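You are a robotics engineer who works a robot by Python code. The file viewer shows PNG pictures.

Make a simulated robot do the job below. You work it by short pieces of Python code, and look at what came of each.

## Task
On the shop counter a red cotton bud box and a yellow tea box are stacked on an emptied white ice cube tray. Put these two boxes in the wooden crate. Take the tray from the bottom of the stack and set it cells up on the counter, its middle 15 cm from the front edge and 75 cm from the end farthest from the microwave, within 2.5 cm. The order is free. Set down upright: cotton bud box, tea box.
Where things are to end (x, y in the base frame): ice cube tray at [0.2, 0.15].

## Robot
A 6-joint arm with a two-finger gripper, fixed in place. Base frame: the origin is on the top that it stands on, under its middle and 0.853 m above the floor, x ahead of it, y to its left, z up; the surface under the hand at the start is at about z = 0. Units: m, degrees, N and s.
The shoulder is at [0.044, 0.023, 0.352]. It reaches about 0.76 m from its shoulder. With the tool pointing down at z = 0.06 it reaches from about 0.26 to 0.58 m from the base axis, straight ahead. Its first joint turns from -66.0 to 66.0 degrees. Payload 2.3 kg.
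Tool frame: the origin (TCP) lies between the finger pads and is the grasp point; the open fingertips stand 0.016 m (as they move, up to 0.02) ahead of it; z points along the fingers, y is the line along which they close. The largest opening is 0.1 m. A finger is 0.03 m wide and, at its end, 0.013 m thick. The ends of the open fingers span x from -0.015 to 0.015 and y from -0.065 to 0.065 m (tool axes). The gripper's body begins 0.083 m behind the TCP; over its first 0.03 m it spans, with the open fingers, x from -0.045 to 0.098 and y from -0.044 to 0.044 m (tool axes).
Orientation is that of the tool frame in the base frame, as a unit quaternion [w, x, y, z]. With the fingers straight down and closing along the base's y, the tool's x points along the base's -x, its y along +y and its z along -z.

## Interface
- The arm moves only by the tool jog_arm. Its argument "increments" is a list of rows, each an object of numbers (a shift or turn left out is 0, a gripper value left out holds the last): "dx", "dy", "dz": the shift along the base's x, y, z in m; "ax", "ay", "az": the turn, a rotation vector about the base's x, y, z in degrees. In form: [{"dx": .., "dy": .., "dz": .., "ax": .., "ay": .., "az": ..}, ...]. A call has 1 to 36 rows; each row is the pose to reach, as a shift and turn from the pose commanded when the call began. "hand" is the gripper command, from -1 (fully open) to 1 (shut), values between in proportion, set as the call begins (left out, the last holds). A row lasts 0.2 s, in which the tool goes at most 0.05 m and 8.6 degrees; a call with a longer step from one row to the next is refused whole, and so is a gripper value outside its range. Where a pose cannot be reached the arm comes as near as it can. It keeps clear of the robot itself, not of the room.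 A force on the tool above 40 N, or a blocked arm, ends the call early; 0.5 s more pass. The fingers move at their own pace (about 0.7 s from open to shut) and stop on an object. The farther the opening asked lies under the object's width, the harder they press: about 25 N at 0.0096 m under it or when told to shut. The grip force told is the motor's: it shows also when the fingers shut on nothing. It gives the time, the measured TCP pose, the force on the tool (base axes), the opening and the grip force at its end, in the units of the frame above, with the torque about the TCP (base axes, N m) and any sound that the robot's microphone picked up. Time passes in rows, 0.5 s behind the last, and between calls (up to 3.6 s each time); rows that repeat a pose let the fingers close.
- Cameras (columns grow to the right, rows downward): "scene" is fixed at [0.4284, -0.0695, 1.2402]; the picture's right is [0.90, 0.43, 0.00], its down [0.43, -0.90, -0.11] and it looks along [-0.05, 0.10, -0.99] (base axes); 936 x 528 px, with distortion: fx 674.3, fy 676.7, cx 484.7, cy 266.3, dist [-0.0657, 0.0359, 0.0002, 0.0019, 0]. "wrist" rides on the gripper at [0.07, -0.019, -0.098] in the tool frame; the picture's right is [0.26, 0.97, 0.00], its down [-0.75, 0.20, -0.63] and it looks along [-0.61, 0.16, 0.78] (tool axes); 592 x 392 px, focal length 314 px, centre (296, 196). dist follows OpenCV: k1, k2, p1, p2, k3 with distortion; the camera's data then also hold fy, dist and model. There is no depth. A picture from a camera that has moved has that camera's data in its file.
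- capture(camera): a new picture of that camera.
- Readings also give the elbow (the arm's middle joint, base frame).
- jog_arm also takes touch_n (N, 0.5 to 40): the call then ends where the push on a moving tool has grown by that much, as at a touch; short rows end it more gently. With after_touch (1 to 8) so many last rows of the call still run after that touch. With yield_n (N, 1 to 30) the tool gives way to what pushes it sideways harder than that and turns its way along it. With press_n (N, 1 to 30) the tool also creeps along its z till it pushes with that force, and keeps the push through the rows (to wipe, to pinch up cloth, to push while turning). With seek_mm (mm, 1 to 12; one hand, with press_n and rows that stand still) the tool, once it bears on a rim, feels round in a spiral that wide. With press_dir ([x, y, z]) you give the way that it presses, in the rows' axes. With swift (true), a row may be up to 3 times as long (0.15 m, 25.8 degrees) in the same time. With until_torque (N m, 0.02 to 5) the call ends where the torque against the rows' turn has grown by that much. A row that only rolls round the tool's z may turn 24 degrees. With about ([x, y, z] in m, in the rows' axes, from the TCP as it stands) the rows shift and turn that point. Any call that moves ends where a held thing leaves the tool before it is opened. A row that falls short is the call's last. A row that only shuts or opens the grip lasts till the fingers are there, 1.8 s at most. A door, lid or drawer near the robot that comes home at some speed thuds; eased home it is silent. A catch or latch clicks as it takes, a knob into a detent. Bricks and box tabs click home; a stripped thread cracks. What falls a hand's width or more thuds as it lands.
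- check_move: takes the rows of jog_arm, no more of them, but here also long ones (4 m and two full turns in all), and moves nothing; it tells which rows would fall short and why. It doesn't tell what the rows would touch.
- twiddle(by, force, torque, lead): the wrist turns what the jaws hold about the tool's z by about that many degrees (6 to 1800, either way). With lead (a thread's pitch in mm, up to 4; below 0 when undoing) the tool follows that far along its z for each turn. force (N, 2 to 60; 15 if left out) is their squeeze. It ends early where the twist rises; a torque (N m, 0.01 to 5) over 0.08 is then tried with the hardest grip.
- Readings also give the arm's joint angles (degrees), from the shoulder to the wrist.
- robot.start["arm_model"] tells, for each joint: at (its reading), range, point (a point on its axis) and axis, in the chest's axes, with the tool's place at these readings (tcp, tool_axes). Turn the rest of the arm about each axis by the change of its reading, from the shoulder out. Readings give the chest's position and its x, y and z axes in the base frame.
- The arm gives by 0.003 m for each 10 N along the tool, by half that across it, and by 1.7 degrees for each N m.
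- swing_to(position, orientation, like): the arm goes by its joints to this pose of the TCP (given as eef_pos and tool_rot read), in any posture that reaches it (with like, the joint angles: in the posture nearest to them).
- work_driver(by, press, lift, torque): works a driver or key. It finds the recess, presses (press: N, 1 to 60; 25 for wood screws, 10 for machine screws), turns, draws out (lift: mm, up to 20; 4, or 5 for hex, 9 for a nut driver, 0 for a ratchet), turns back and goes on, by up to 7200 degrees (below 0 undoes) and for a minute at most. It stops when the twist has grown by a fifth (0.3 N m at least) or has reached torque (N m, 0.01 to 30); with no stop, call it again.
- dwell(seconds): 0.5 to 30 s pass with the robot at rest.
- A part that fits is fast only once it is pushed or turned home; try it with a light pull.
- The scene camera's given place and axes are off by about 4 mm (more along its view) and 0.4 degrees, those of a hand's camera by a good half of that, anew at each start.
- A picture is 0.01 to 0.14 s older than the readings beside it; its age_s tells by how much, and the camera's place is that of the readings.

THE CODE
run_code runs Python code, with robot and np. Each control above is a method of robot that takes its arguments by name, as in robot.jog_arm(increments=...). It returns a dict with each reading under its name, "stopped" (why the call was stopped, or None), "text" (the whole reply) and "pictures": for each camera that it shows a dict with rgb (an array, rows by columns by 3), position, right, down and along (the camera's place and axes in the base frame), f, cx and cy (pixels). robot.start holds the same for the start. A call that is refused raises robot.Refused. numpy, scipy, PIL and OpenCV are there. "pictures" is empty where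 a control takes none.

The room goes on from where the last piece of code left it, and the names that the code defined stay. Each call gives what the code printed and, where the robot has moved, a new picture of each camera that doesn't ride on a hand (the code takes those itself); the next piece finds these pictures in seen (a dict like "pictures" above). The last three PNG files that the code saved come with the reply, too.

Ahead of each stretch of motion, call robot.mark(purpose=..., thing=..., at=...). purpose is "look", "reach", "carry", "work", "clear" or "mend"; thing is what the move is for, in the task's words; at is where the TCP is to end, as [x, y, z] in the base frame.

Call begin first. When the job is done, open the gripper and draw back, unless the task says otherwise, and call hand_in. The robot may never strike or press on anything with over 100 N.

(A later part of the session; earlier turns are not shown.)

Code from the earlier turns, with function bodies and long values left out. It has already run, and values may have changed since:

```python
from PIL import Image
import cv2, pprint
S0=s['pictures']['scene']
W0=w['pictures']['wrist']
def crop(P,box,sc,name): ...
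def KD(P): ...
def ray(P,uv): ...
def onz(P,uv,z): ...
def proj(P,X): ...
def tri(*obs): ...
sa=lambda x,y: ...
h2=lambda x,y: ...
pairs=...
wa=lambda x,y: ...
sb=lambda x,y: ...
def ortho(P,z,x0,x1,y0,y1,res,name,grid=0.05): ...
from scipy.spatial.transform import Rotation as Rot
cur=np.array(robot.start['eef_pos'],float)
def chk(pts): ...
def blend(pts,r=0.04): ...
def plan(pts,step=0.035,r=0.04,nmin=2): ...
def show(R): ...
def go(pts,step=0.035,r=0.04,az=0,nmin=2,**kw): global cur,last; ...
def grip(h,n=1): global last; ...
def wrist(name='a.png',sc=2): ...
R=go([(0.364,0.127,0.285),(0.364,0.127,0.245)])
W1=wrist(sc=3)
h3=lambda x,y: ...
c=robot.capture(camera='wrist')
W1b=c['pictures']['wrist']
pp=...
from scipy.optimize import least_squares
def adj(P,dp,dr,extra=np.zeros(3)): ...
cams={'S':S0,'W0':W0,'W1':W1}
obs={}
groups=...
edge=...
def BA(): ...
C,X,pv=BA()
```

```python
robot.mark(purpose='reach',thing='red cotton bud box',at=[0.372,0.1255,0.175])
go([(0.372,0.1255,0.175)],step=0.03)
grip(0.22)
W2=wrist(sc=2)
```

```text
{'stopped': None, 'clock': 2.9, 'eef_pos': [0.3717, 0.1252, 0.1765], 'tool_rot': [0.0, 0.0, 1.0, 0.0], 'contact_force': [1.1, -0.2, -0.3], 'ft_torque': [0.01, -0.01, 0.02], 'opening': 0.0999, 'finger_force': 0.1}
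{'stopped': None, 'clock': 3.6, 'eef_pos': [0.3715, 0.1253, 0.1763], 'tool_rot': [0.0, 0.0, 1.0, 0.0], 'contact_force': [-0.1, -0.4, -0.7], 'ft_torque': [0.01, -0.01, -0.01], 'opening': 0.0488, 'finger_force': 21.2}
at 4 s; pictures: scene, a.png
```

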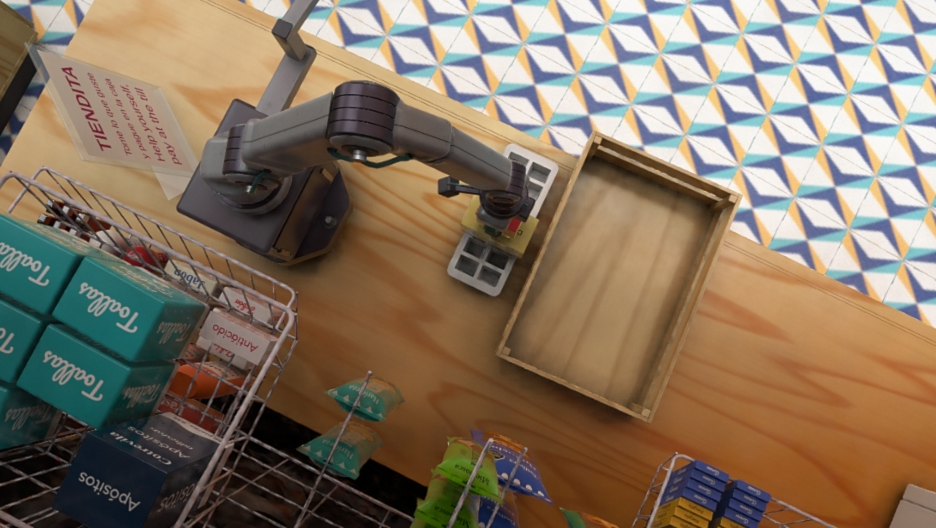

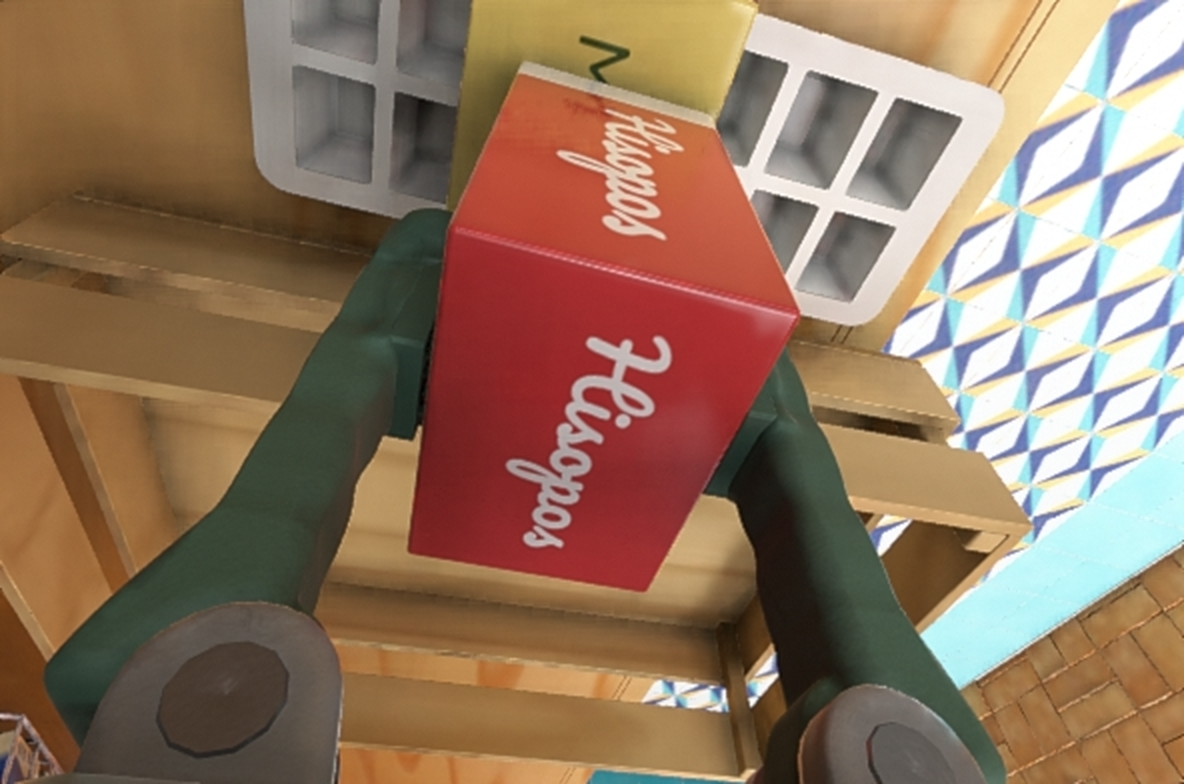

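```python
robot.mark(purpose='carry',thing='red cotton bud box',at=[0.53,0.17,0.08])
R=go([(0.372,0.1255,0.225),(0.53,0.17,0.225),(0.53,0.17,0.094)],step=0.035)
if not R['stopped']:
    R=go([(0.53,0.17,0.068)],step=0.003,touch_n=2.5)
    print(R['text'])
W3=wrist(sc=2)
```

```text
{'stopped': None, 'clock': 6.3, 'eef_pos': [0.5301, 0.1702, 0.0961], 'tool_rot': [0.0, 0.0, 1.0, 0.0], 'contact_force': [-0.4, 0.1, 0.7], 'ft_torque': [-0.04, -0.02, -0.01], 'opening': 0.0488, 'finger_force': 21.1}
{'stopped': "stopped in row 9: the force on the tool changed by as much as was asked; the commanded pose now lies on the row's line, as far along as the tool got", 'clock': 8.6, 'eef_pos': [0.5287, 0.1706, 0.0782], 'tool_rot': [0.0, 0.0, 1.0, 0.0], 'contact_force': [-0.4, 0.7, 0.0], 'ft_torque': [0.01, 0.02, 0.0], 'opening': 0.0488, 'finger_force': 20.7}
clock: 8.6
eef_pos: [0.5287, 0.1706, 0.0782]
tool_rot: [0.0, 0.0, 1.0, 0.0]
contact_force: [-0.4, 0.7, 0.0]
ft_torque: [0.01, 0.02, 0.0]
opening: 0.0488
finger_force: 20.7
joint angles: [-17.9, 73.8, 0.0, 51.5, 0.0, 54.6, 17.9]
elbow: [0.3266, 0.1078, 0.4113]
joints allow a turn about the tool's z of: [150.0, -190.0]
chest position: [0.0008, -0.0001, 0.3523]
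chest axes: [[1.0, 0.0, 0.0], [0.0, 1.0, 0.0], [0.0, 0.0, 1.0]]
stopped in row 9: the force on the tool changed by as much as was asked; the commanded pose now lies on the row's line, as far along as the tool got
at 9 s; pictures: scene, a.png
```

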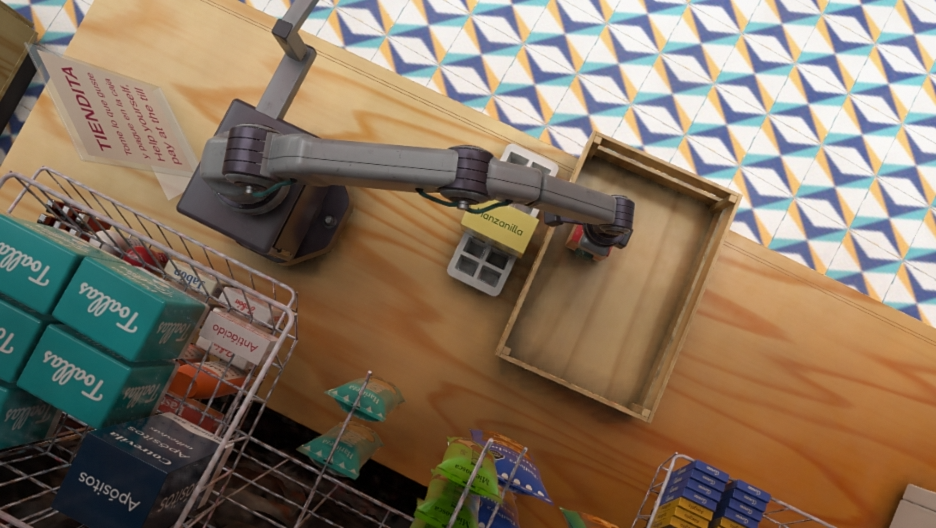

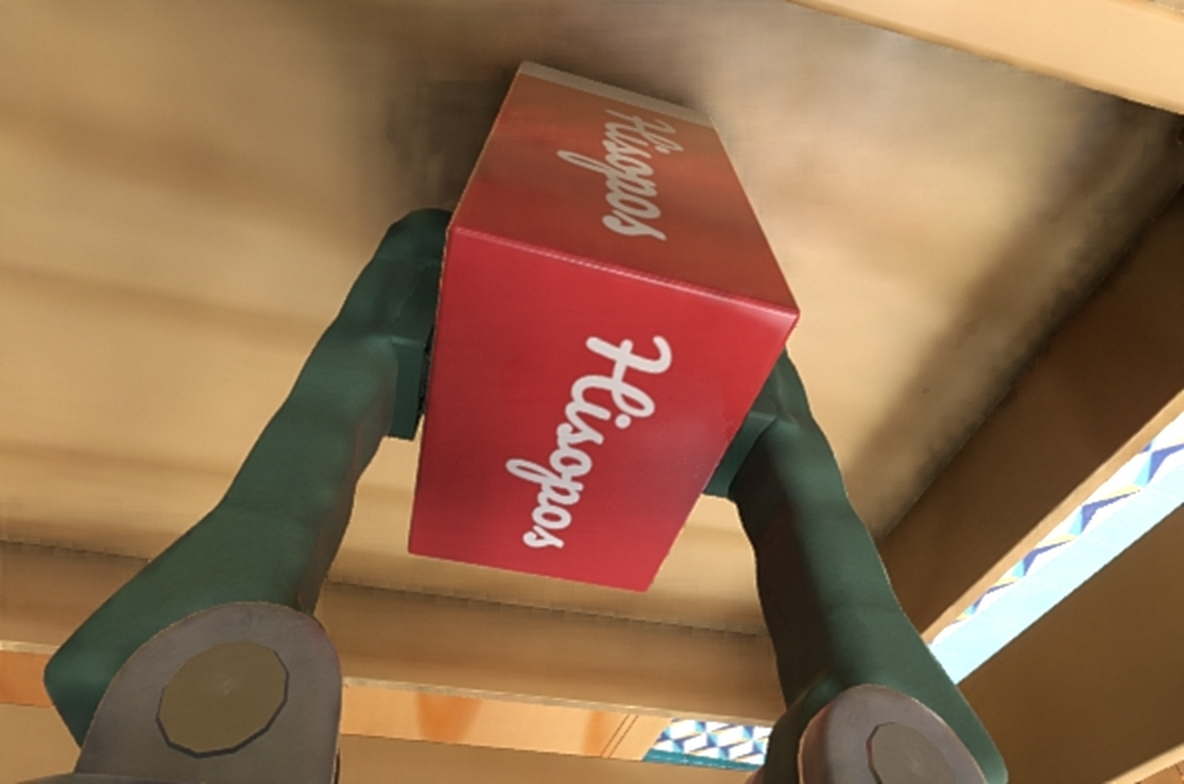

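```python
cur=np.array([0.53,0.17,0.0782])
robot.mark(purpose='clear',thing='red cotton bud box',at=[0.53,0.17,0.17])
grip(-1)
robot.mark(purpose='reach',thing='yellow tea box',at=[0.3715,0.1153,0.079])
R=go([(0.53,0.17,0.18),(0.3715,0.1153,0.18),(0.3715,0.1153,0.14)],step=0.04)
W4=wrist(sc=3)
```

```text
{'stopped': None, 'clock': 9.3, 'eef_pos': [0.5288, 0.1705, 0.0781], 'tool_rot': [0.001, 0.0, 1.0, 0.0], 'contact_force': [-0.4, 0.2, 0.7], 'ft_torque': [-0.02, 0.04, 0.0], 'opening': 0.0997, 'finger_force': 0.0}
{'stopped': None, 'clock': 11.8, 'eef_pos': [0.3711, 0.1156, 0.1402], 'tool_rot': [0.001, 0.0, 1.0, 0.0], 'contact_force': [0.7, -0.2, 1.2], 'ft_torque': [0.0, -0.01, -0.04], 'opening': 0.0997, 'finger_force': 0.0}
at 12 s; pictures: scene, a.png
```

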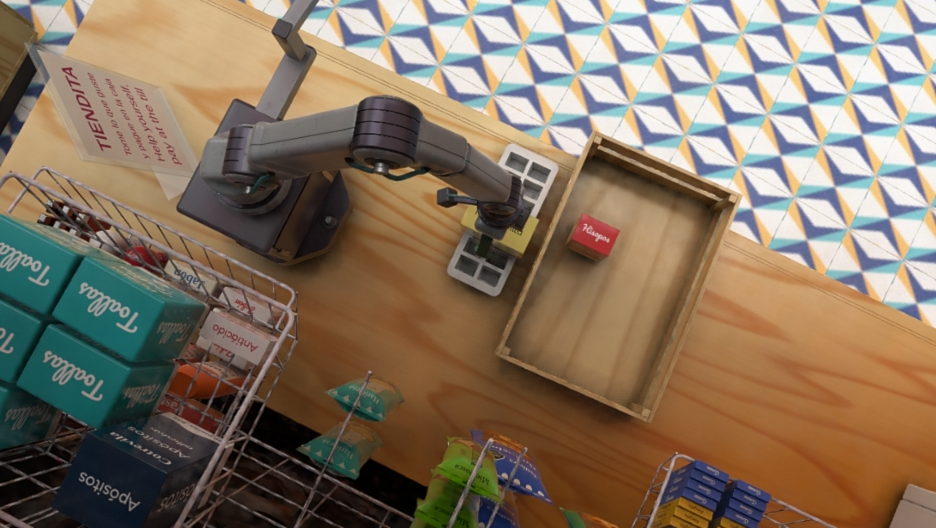

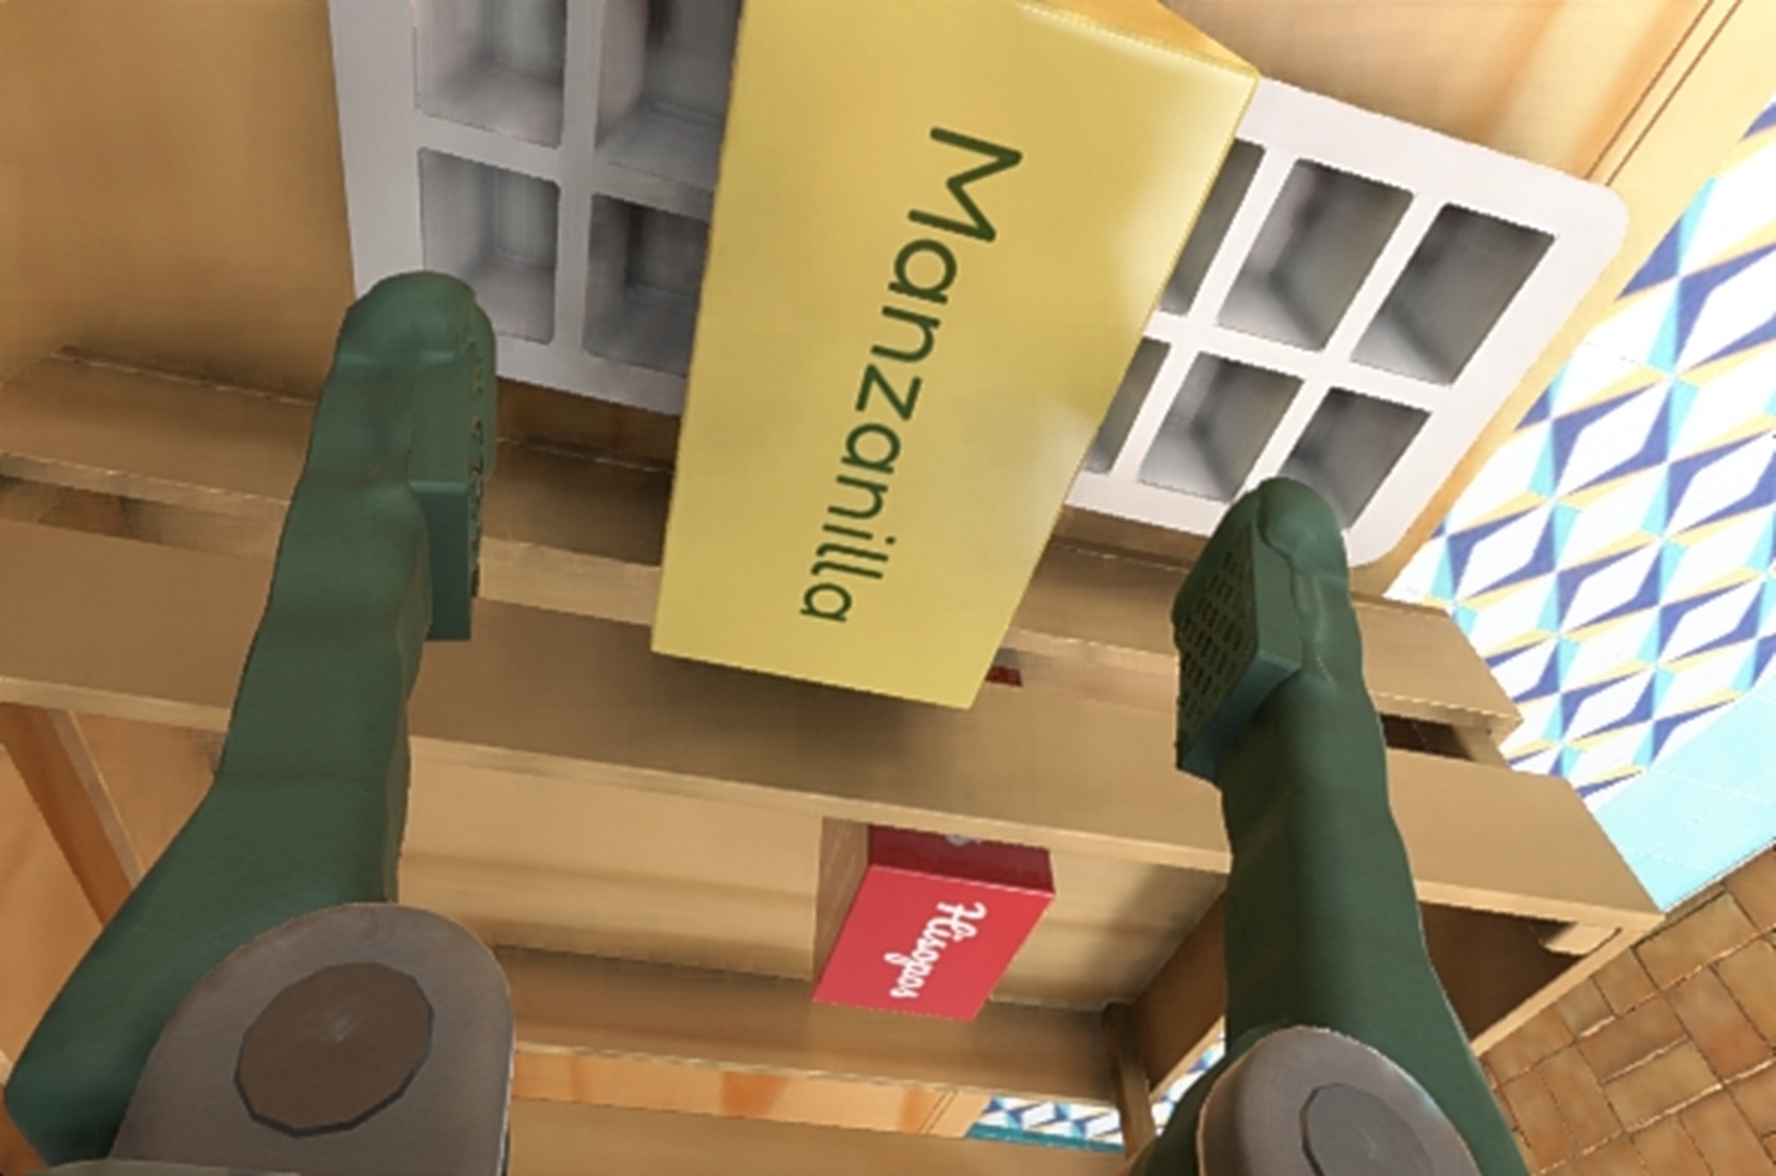

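```python
cams.update(W2=W2,W4=W4)
for k,uv in {'cell -x+y':(962,118),'cell +x+y':(850,303),'cell':(906,212),'cell +x-y':(297,168),'crate -x+y':(1033,529),'crate bot':(76,193)}.items(): obs[k]['W2']=h2(*uv)
for k,uv in {'cell -x+y':(1557,236),'cell':(1452,386),'yel -x+y':(1259,74),'yel +x-y':(650,651),'crate -x+y':(1667,917),'crate bot':(62,347)}.items(): obs[k]['W4']=h3(*uv)
obs['yel +x+y']=dict(S=sa(714,597),W4=h3(971,710));groups[1].append('yel +x+y')
C,X,pv=BA()
for k in X:print(k,X[k])
chk([(0.3715,0.1153,0.078),(0.3715,0.1153,0.2),(0.555,0.04,0.2),(0.555,0.04,0.045)])
```

```text
cost 33.45245856674411 [ 0.0028  0.0014 -0.0001 -0.0072 -0.0047  0.0003 -0.0006 -0.0015  0.0002
  0.0028 -0.0028  0.0004  0.0014 -0.0002  0.0003 -0.0007  0.0005 -0.0007
 -0.0001 -0.0008  0.0008 -0.0002  0.0001 -0.0003]
red -x+y [0.3377 0.1499 0.2007]
red +x+y [0.4066 0.1501 0.2008]
red +x-y [0.4066 0.1009 0.2006]
red -x-y [0.3377 0.101  0.2006]
yel -x+y [0.3128 0.1466 0.106 ]
yel -x-y [0.3123 0.0837 0.1061]
cell -x+y [0.331  0.2539 0.0317]
cell +x+y [0.4125 0.2545 0.0317]
cell -x-y [0.3307 0.0162 0.0317]
cell +x-y [0.4133 0.0165 0.0317]
crate -x-y [ 0.4643 -0.0901  0.1139]
crate -x+y [0.4502 0.3276 0.1141]
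crate +x+y [0.7246 0.3346 0.1139]
redbot -x-y [0.338  0.1008 0.1062]
redbot -x+y [0.3374 0.1499 0.1062]
cell [0.3684 0.2546 0.0316]
crate bot [ 0.4645 -0.0907  0.0007]
crate floor [0.7236 0.3206 0.0012]
yel +x-y [0.4316 0.0829 0.1061]
yel +x+y [0.4313 0.1473 0.1063]
every row is in reach
at 12 s; pictures: scene
```

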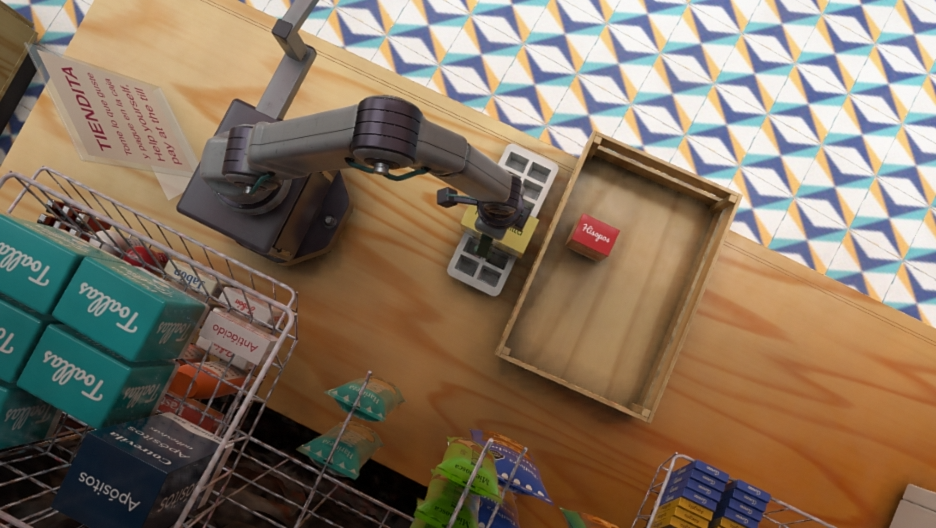

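```python
robot.mark(purpose='reach',thing='yellow tea box',at=[0.372,0.1152,0.082])
go([(0.372,0.1152,0.082)],step=0.03)
grip(-0.08)
W5=wrist(sc=2)
```

```text
{'stopped': None, 'clock': 13.0, 'eef_pos': [0.371, 0.1131, 0.0808], 'tool_rot': [0.0, 0.0, 1.0, 0.0], 'contact_force': [0.1, -1.0, 0.1], 'ft_torque': [0.01, -0.01, 0.0], 'opening': 0.0997, 'finger_force': 0.0}
{'stopped': None, 'clock': 13.8, 'eef_pos': [0.3711, 0.1132, 0.0812], 'tool_rot': [0.001, 0.0, 1.0, 0.001], 'contact_force': [-0.8, -0.1, -0.2], 'ft_torque': [0.01, 0.03, 0.0], 'opening': 0.0609, 'finger_force': 14.6}
at 14 s; pictures: scene, a.png
```

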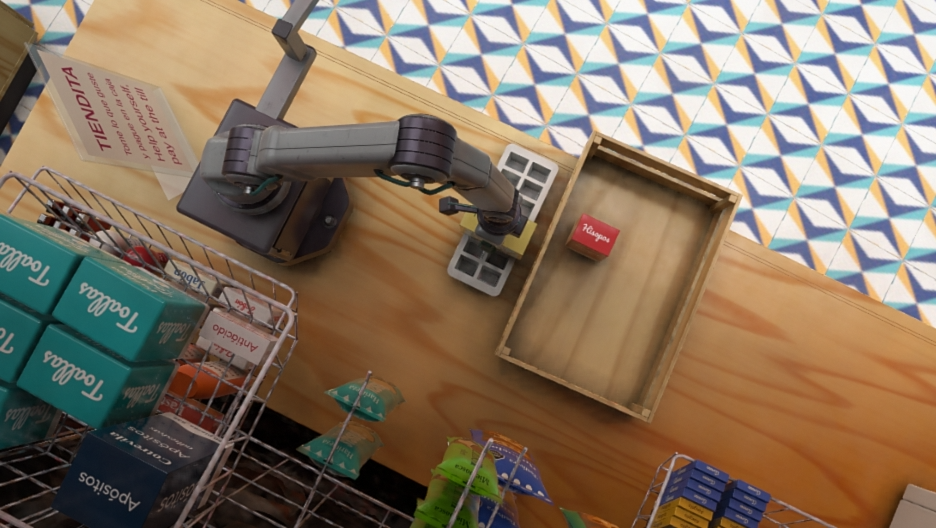

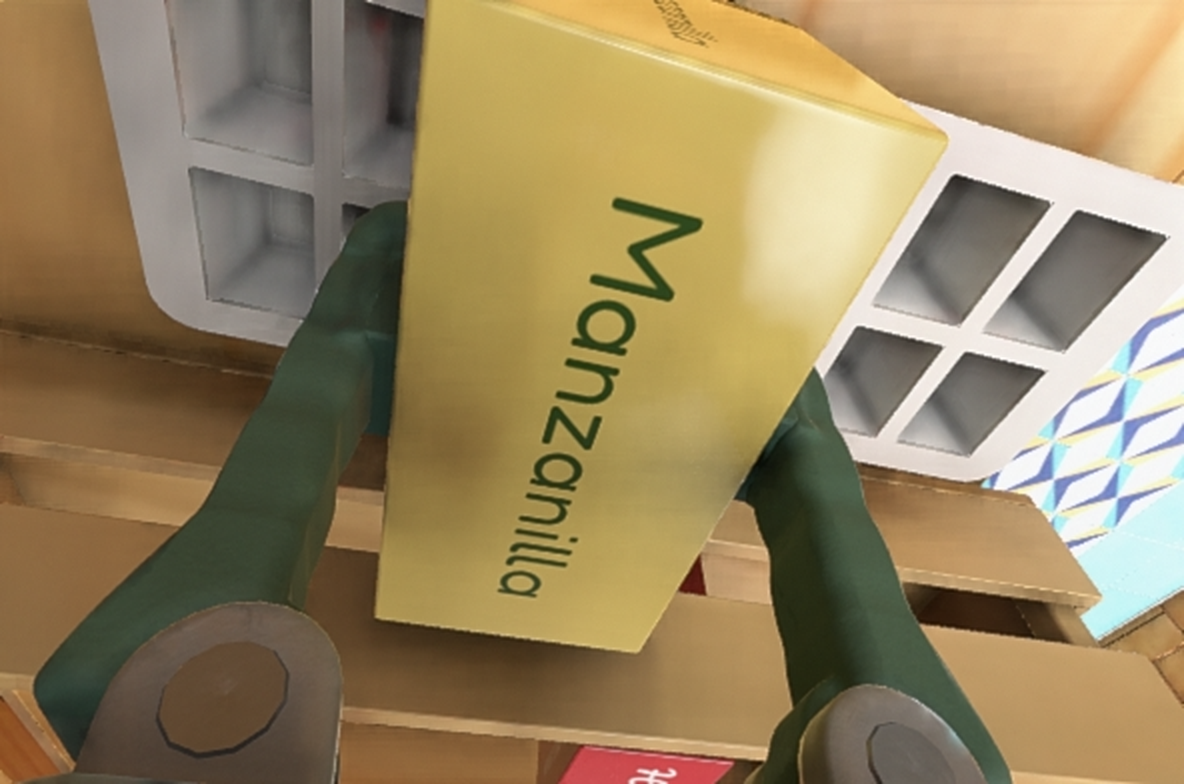

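```python
robot.mark(purpose='carry',thing='yellow tea box',at=[0.555,0.04,0.056])
R=go([(0.372,0.1152,0.205),(0.555,0.04,0.205),(0.555,0.04,0.068)],step=0.035)
if not R['stopped']:
    R=go([(0.555,0.04,0.046)],step=0.003,touch_n=2.5)
W6=wrist(sc=2)
```

```text
{'stopped': None, 'clock': 17.3, 'eef_pos': [0.5545, 0.0407, 0.0682], 'tool_rot': [0.001, 0.0, 1.0, 0.0], 'contact_force': [0.4, -0.1, 0.5], 'ft_torque': [0.02, 0.0, -0.02], 'opening': 0.0609, 'finger_force': 14.1}
{'stopped': "stopped in row 7: the force on the tool changed by as much as was asked; the commanded pose now lies on the row's line, as far along as the tool got", 'clock': 19.1, 'eef_pos': [0.5544, 0.0398, 0.0579], 'tool_rot': [0.001, 0.0, 1.0, 0.001], 'contact_force': [0.6, -0.3, 0.8], 'ft_torque': [0.05, 0.02, 0.0], 'opening': 0.0609, 'finger_force': 13.9}
at 19 s; pictures: scene, a.png
```

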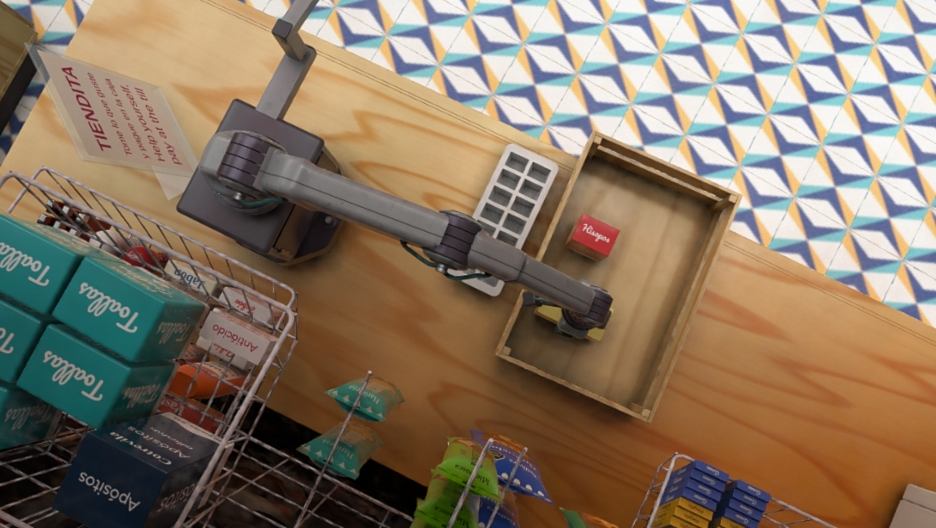

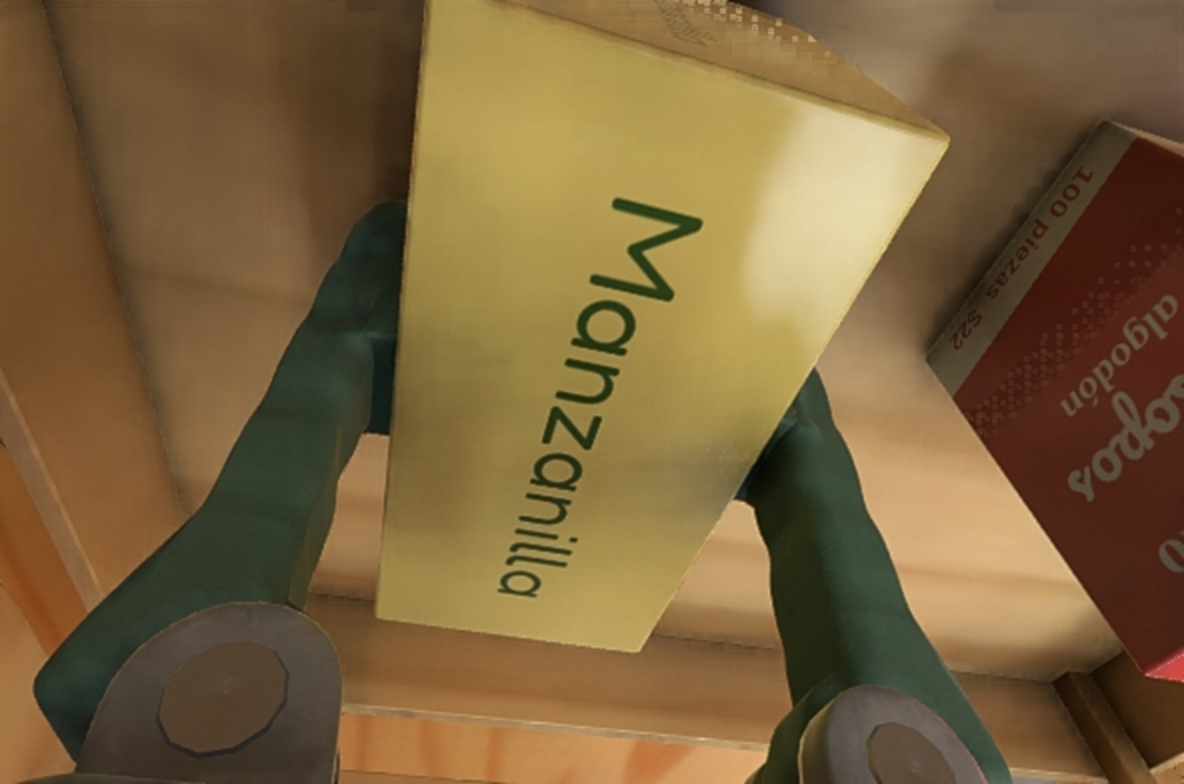

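```python
cur=np.array([0.555,0.04,0.0579])
robot.mark(purpose='clear',thing='yellow tea box',at=[0.555,0.04,0.165])
grip(-0.75)
robot.mark(purpose='reach',thing='white ice cube tray',at=[0.394,0.1353,0.033])
R=go([(0.555,0.04,0.17),(0.394,0.1353,0.17),(0.394,0.1353,0.12)],step=0.04)
W7=wrist('a.png',sc=3)
if not R['stopped']:
    R=go([(0.394,0.1353,0.062)],step=0.025,hand=-0.08)
W8=wrist('b.png',sc=3)
```

```text
{'stopped': None, 'clock': 19.7, 'eef_pos': [0.5539, 0.0403, 0.0577], 'tool_rot': [0.001, 0.0, 1.0, 0.001], 'contact_force': [-0.6, -0.5, -0.4], 'ft_torque': [0.01, 0.04, 0.01], 'opening': 0.0881, 'finger_force': 0.0}
{'stopped': None, 'clock': 22.3, 'eef_pos': [0.3944, 0.1357, 0.1177], 'tool_rot': [0.001, 0.001, 1.0, 0.001], 'contact_force': [0.1, -0.3, 0.5], 'ft_torque': [0.0, 0.0, 0.01], 'opening': 0.0881, 'finger_force': 0.1}
{'stopped': None, 'clock': 23.4, 'eef_pos': [0.3945, 0.1354, 0.0609], 'tool_rot': [0.001, 0.0, 1.0, 0.001], 'contact_force': [-1.1, 0.7, 0.1], 'ft_torque': [-0.01, -0.02, 0.0], 'opening': 0.0539, 'finger_force': 0.0}
at 23 s; pictures: scene, a.png, b.png
```

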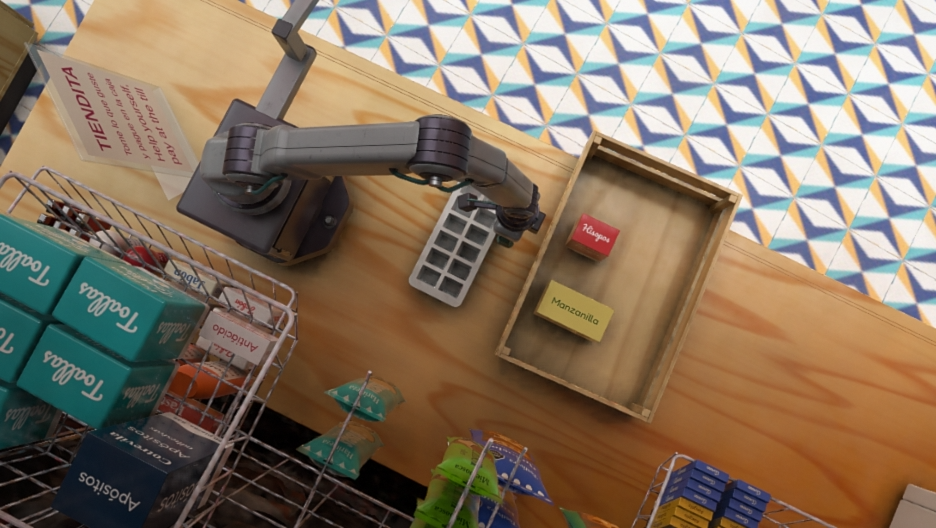

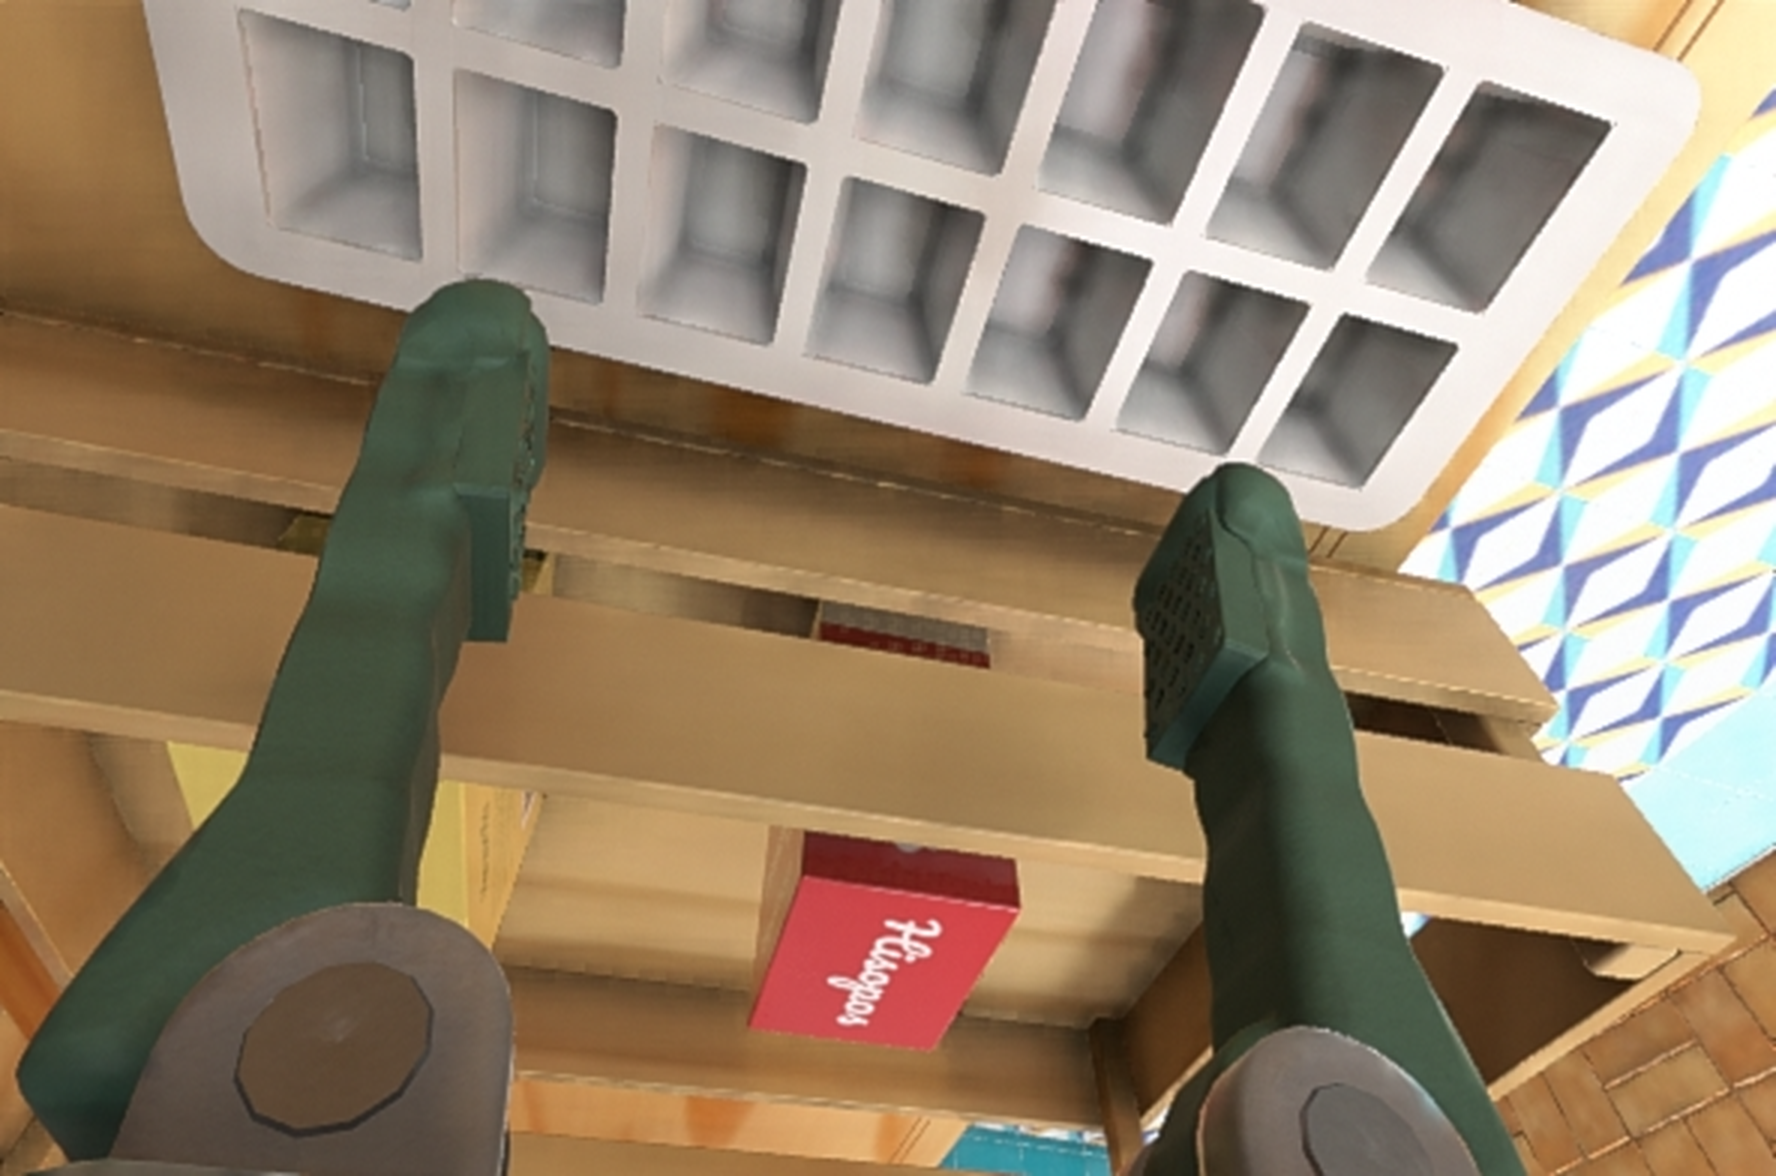

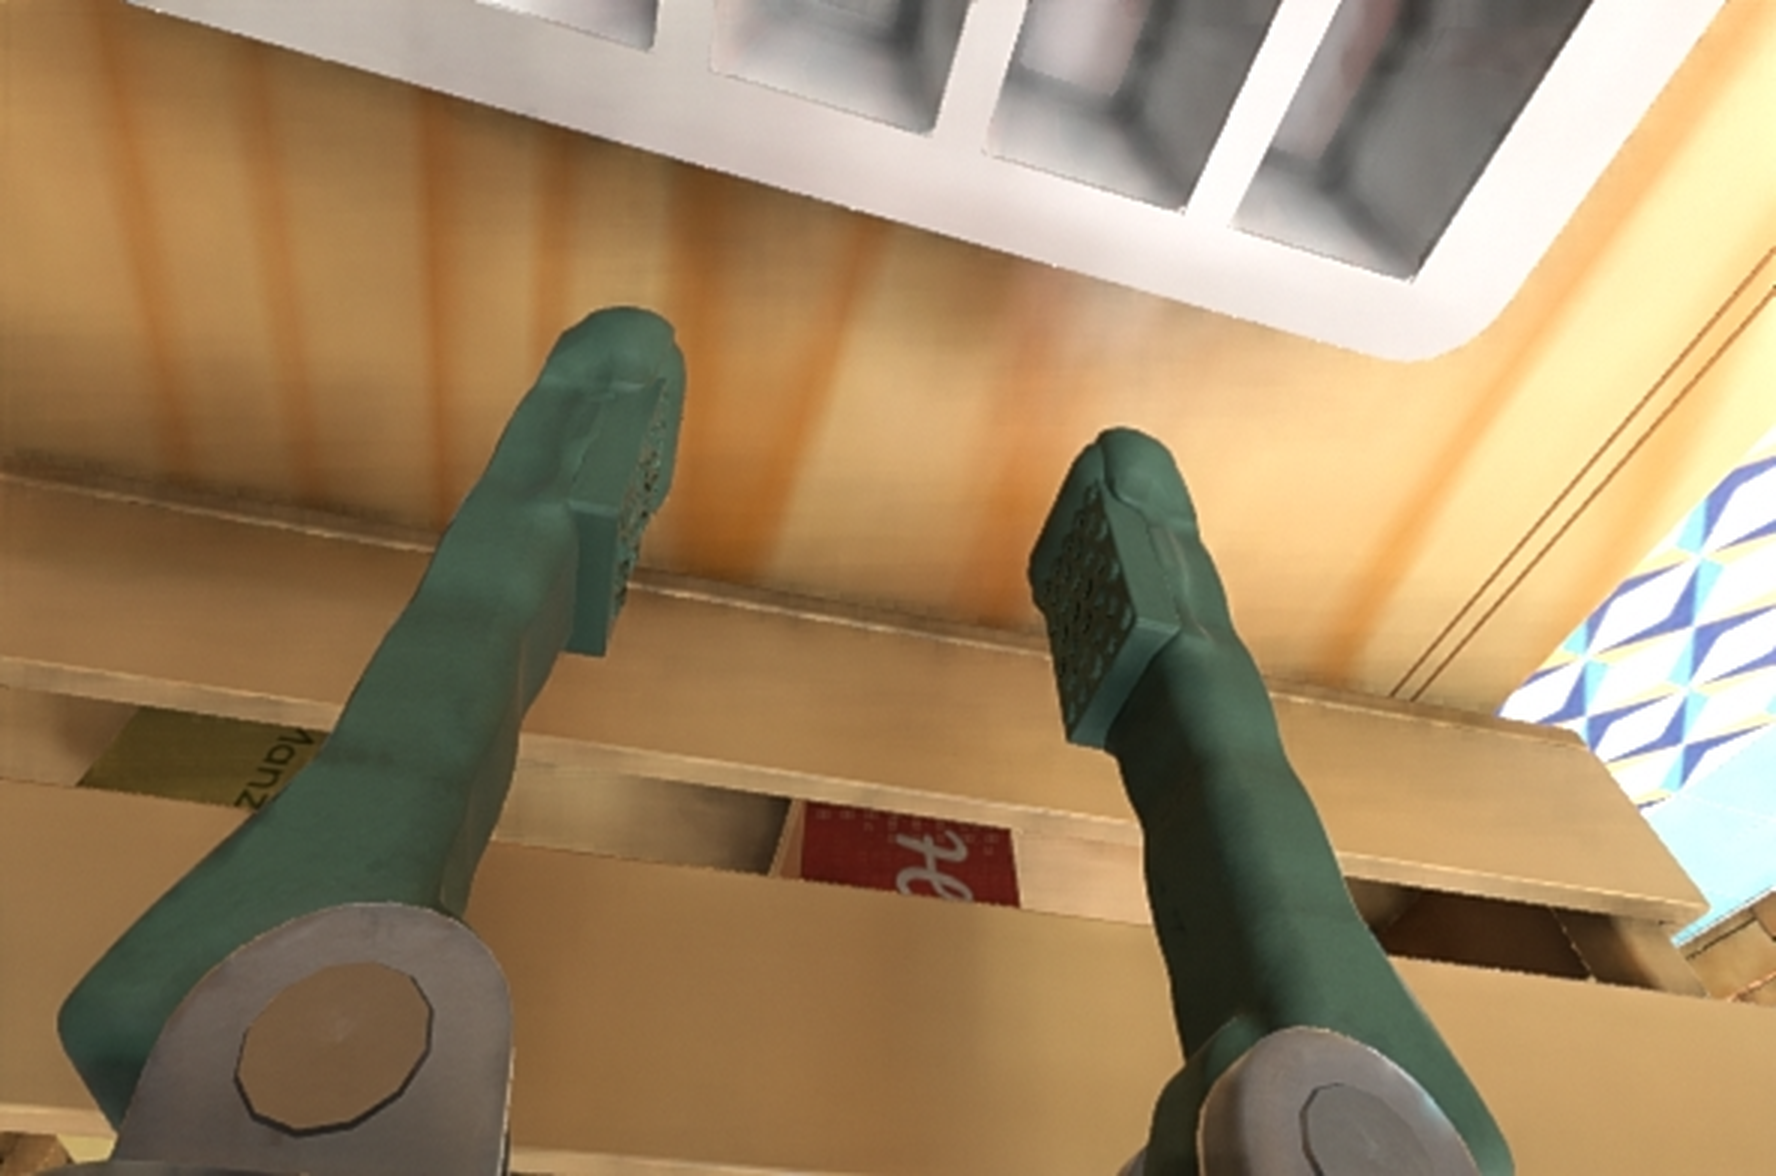

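```python
print(R['text'])
S8=robot.capture(camera='scene')['pictures']['scene'];W8b=robot.capture(camera='wrist')['pictures']['wrist']
cw=lambda P:adj(P,pv[6:9],pv[9:12]);cs=lambda P:adj(P,pv[0:3],pv[3:6])
print('shift',cv2.phaseCorrelate(W8['rgb'][0:130,200:560,2].astype(np.float32),W8b['rgb'][0:130,200:560,2].astype(np.float32)))
print('before',[onz(cw(W7),h3(*p),0.0317) for p in [(1613,123),(1364,491),(272,229)]])
print('now',[onz(cw(W8),h3(*p),0.0317) for p in [(1413,283),(1232,229),(1184,213),(984,152),(932,136),(711,70),(652,52)]])
a=ortho(cs(S8),0.0317,0.22,0.44,-0.06,0.28,0.0003,None,0.02);b=ortho(cw(W8b),0.0317,0.22,0.44,-0.06,0.28,0.0003,None,0.02)
Image.fromarray(np.hstack([a,b])).save('b.png')
ortho(cw(W7),0.0317,0.3,0.44,-0.01,0.28,0.00025,'a.png',0.01)
```

```text
clock: 23.4
eef_pos: [0.3945, 0.1354, 0.0609]
tool_rot: [0.001, 0.0, 1.0, 0.001]
contact_force: [-1.1, 0.7, 0.1]
ft_torque: [-0.01, -0.02, 0.0]
opening: 0.0539
finger_force: 0.0
joint angles: [-19.0, 56.3, 0.0, 104.3, 0.2, 19.3, 18.9]
elbow: [0.2954, 0.1017, 0.4959]
joints allow a turn about the tool's z of: [150.0, -190.0]
chest position: [0.0008, -0.0001, 0.3523]
chest axes: [[1.0, 0.0, 0.0], [0.0, 1.0, 0.0], [0.0, 0.0, 1.0]]
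shift ((-0.0179637722930579, 0.5007528327047197), 0.9810840873953737)
before [array([0.3322, 0.253 , 0.0317]), array([0.4138, 0.2544, 0.0317]), array([0.4146, 0.0166, 0.0317])]
now [array([0.3522, 0.1999, 0.0317]), array([0.352 , 0.1722, 0.0317]), array([0.3517, 0.1651, 0.0317]), array([0.3513, 0.1372, 0.0317]), array([0.3512, 0.1303, 0.0317]), array([0.3509, 0.1025, 0.0317]), array([0.3508, 0.0955, 0.0317])]
at 23 s; pictures: b.png, a.png
```

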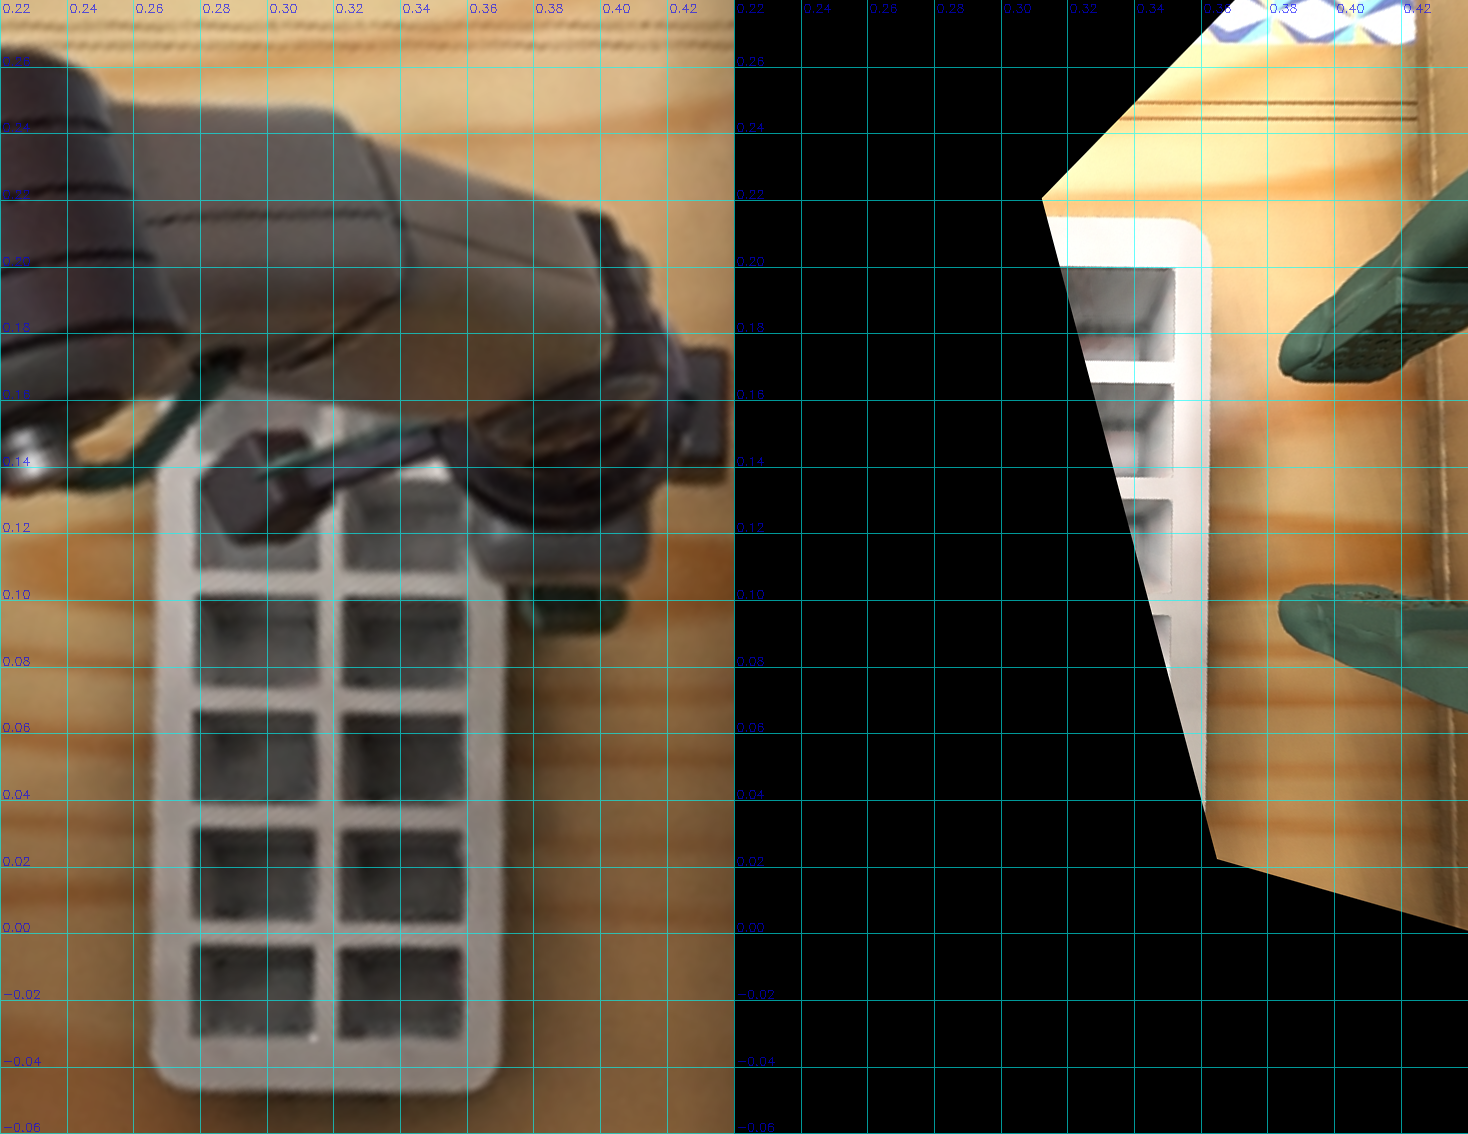

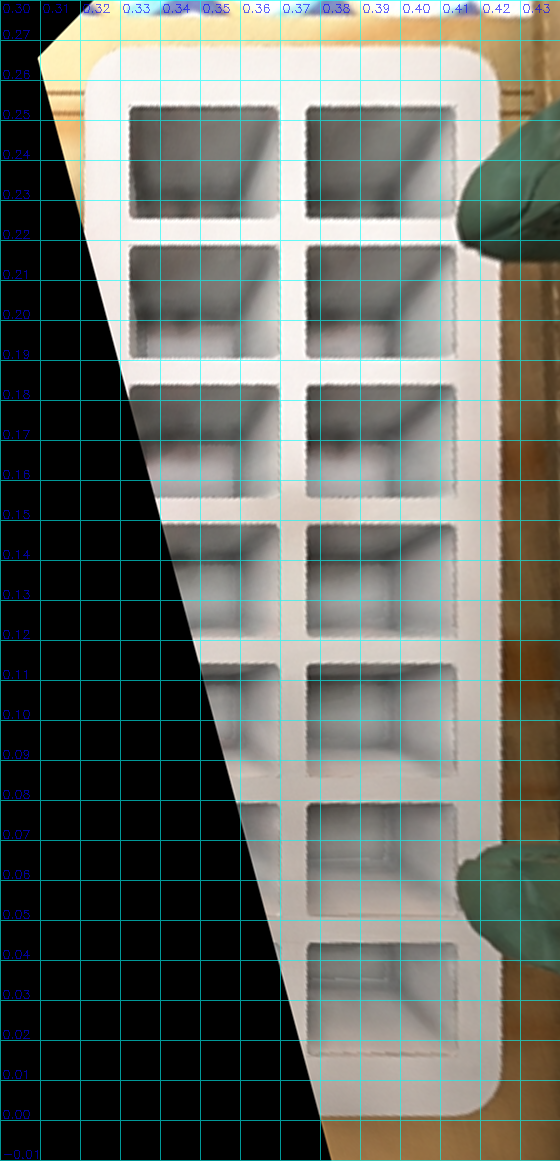

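```python
print(S8['age_s'],W8b['age_s'])
show(robot.dwell(seconds=0.5))
S9=robot.capture(camera='scene')['pictures']['scene'];W9=wrist('a.png',3)
a=ortho(cs(S9),0.0317,0.22,0.44,-0.08,0.26,0.0003,None,0.02);b=ortho(cw(W9),0.0317,0.22,0.44,-0.08,0.26,0.0003,None,0.02)
Image.fromarray(np.hstack([a,b])).save('b.png')
```

```text
0.088 0.036
{'stopped': None, 'clock': 23.9, 'eef_pos': [0.3944, 0.1354, 0.0613], 'tool_rot': [0.001, 0.0, 1.0, 0.001], 'contact_force': [-0.5, -1.0, -0.2], 'ft_torque': [0.02, 0.0, -0.01], 'opening': 0.0539, 'finger_force': 0.2}
at 24 s; pictures: scene, a.png, b.png
```

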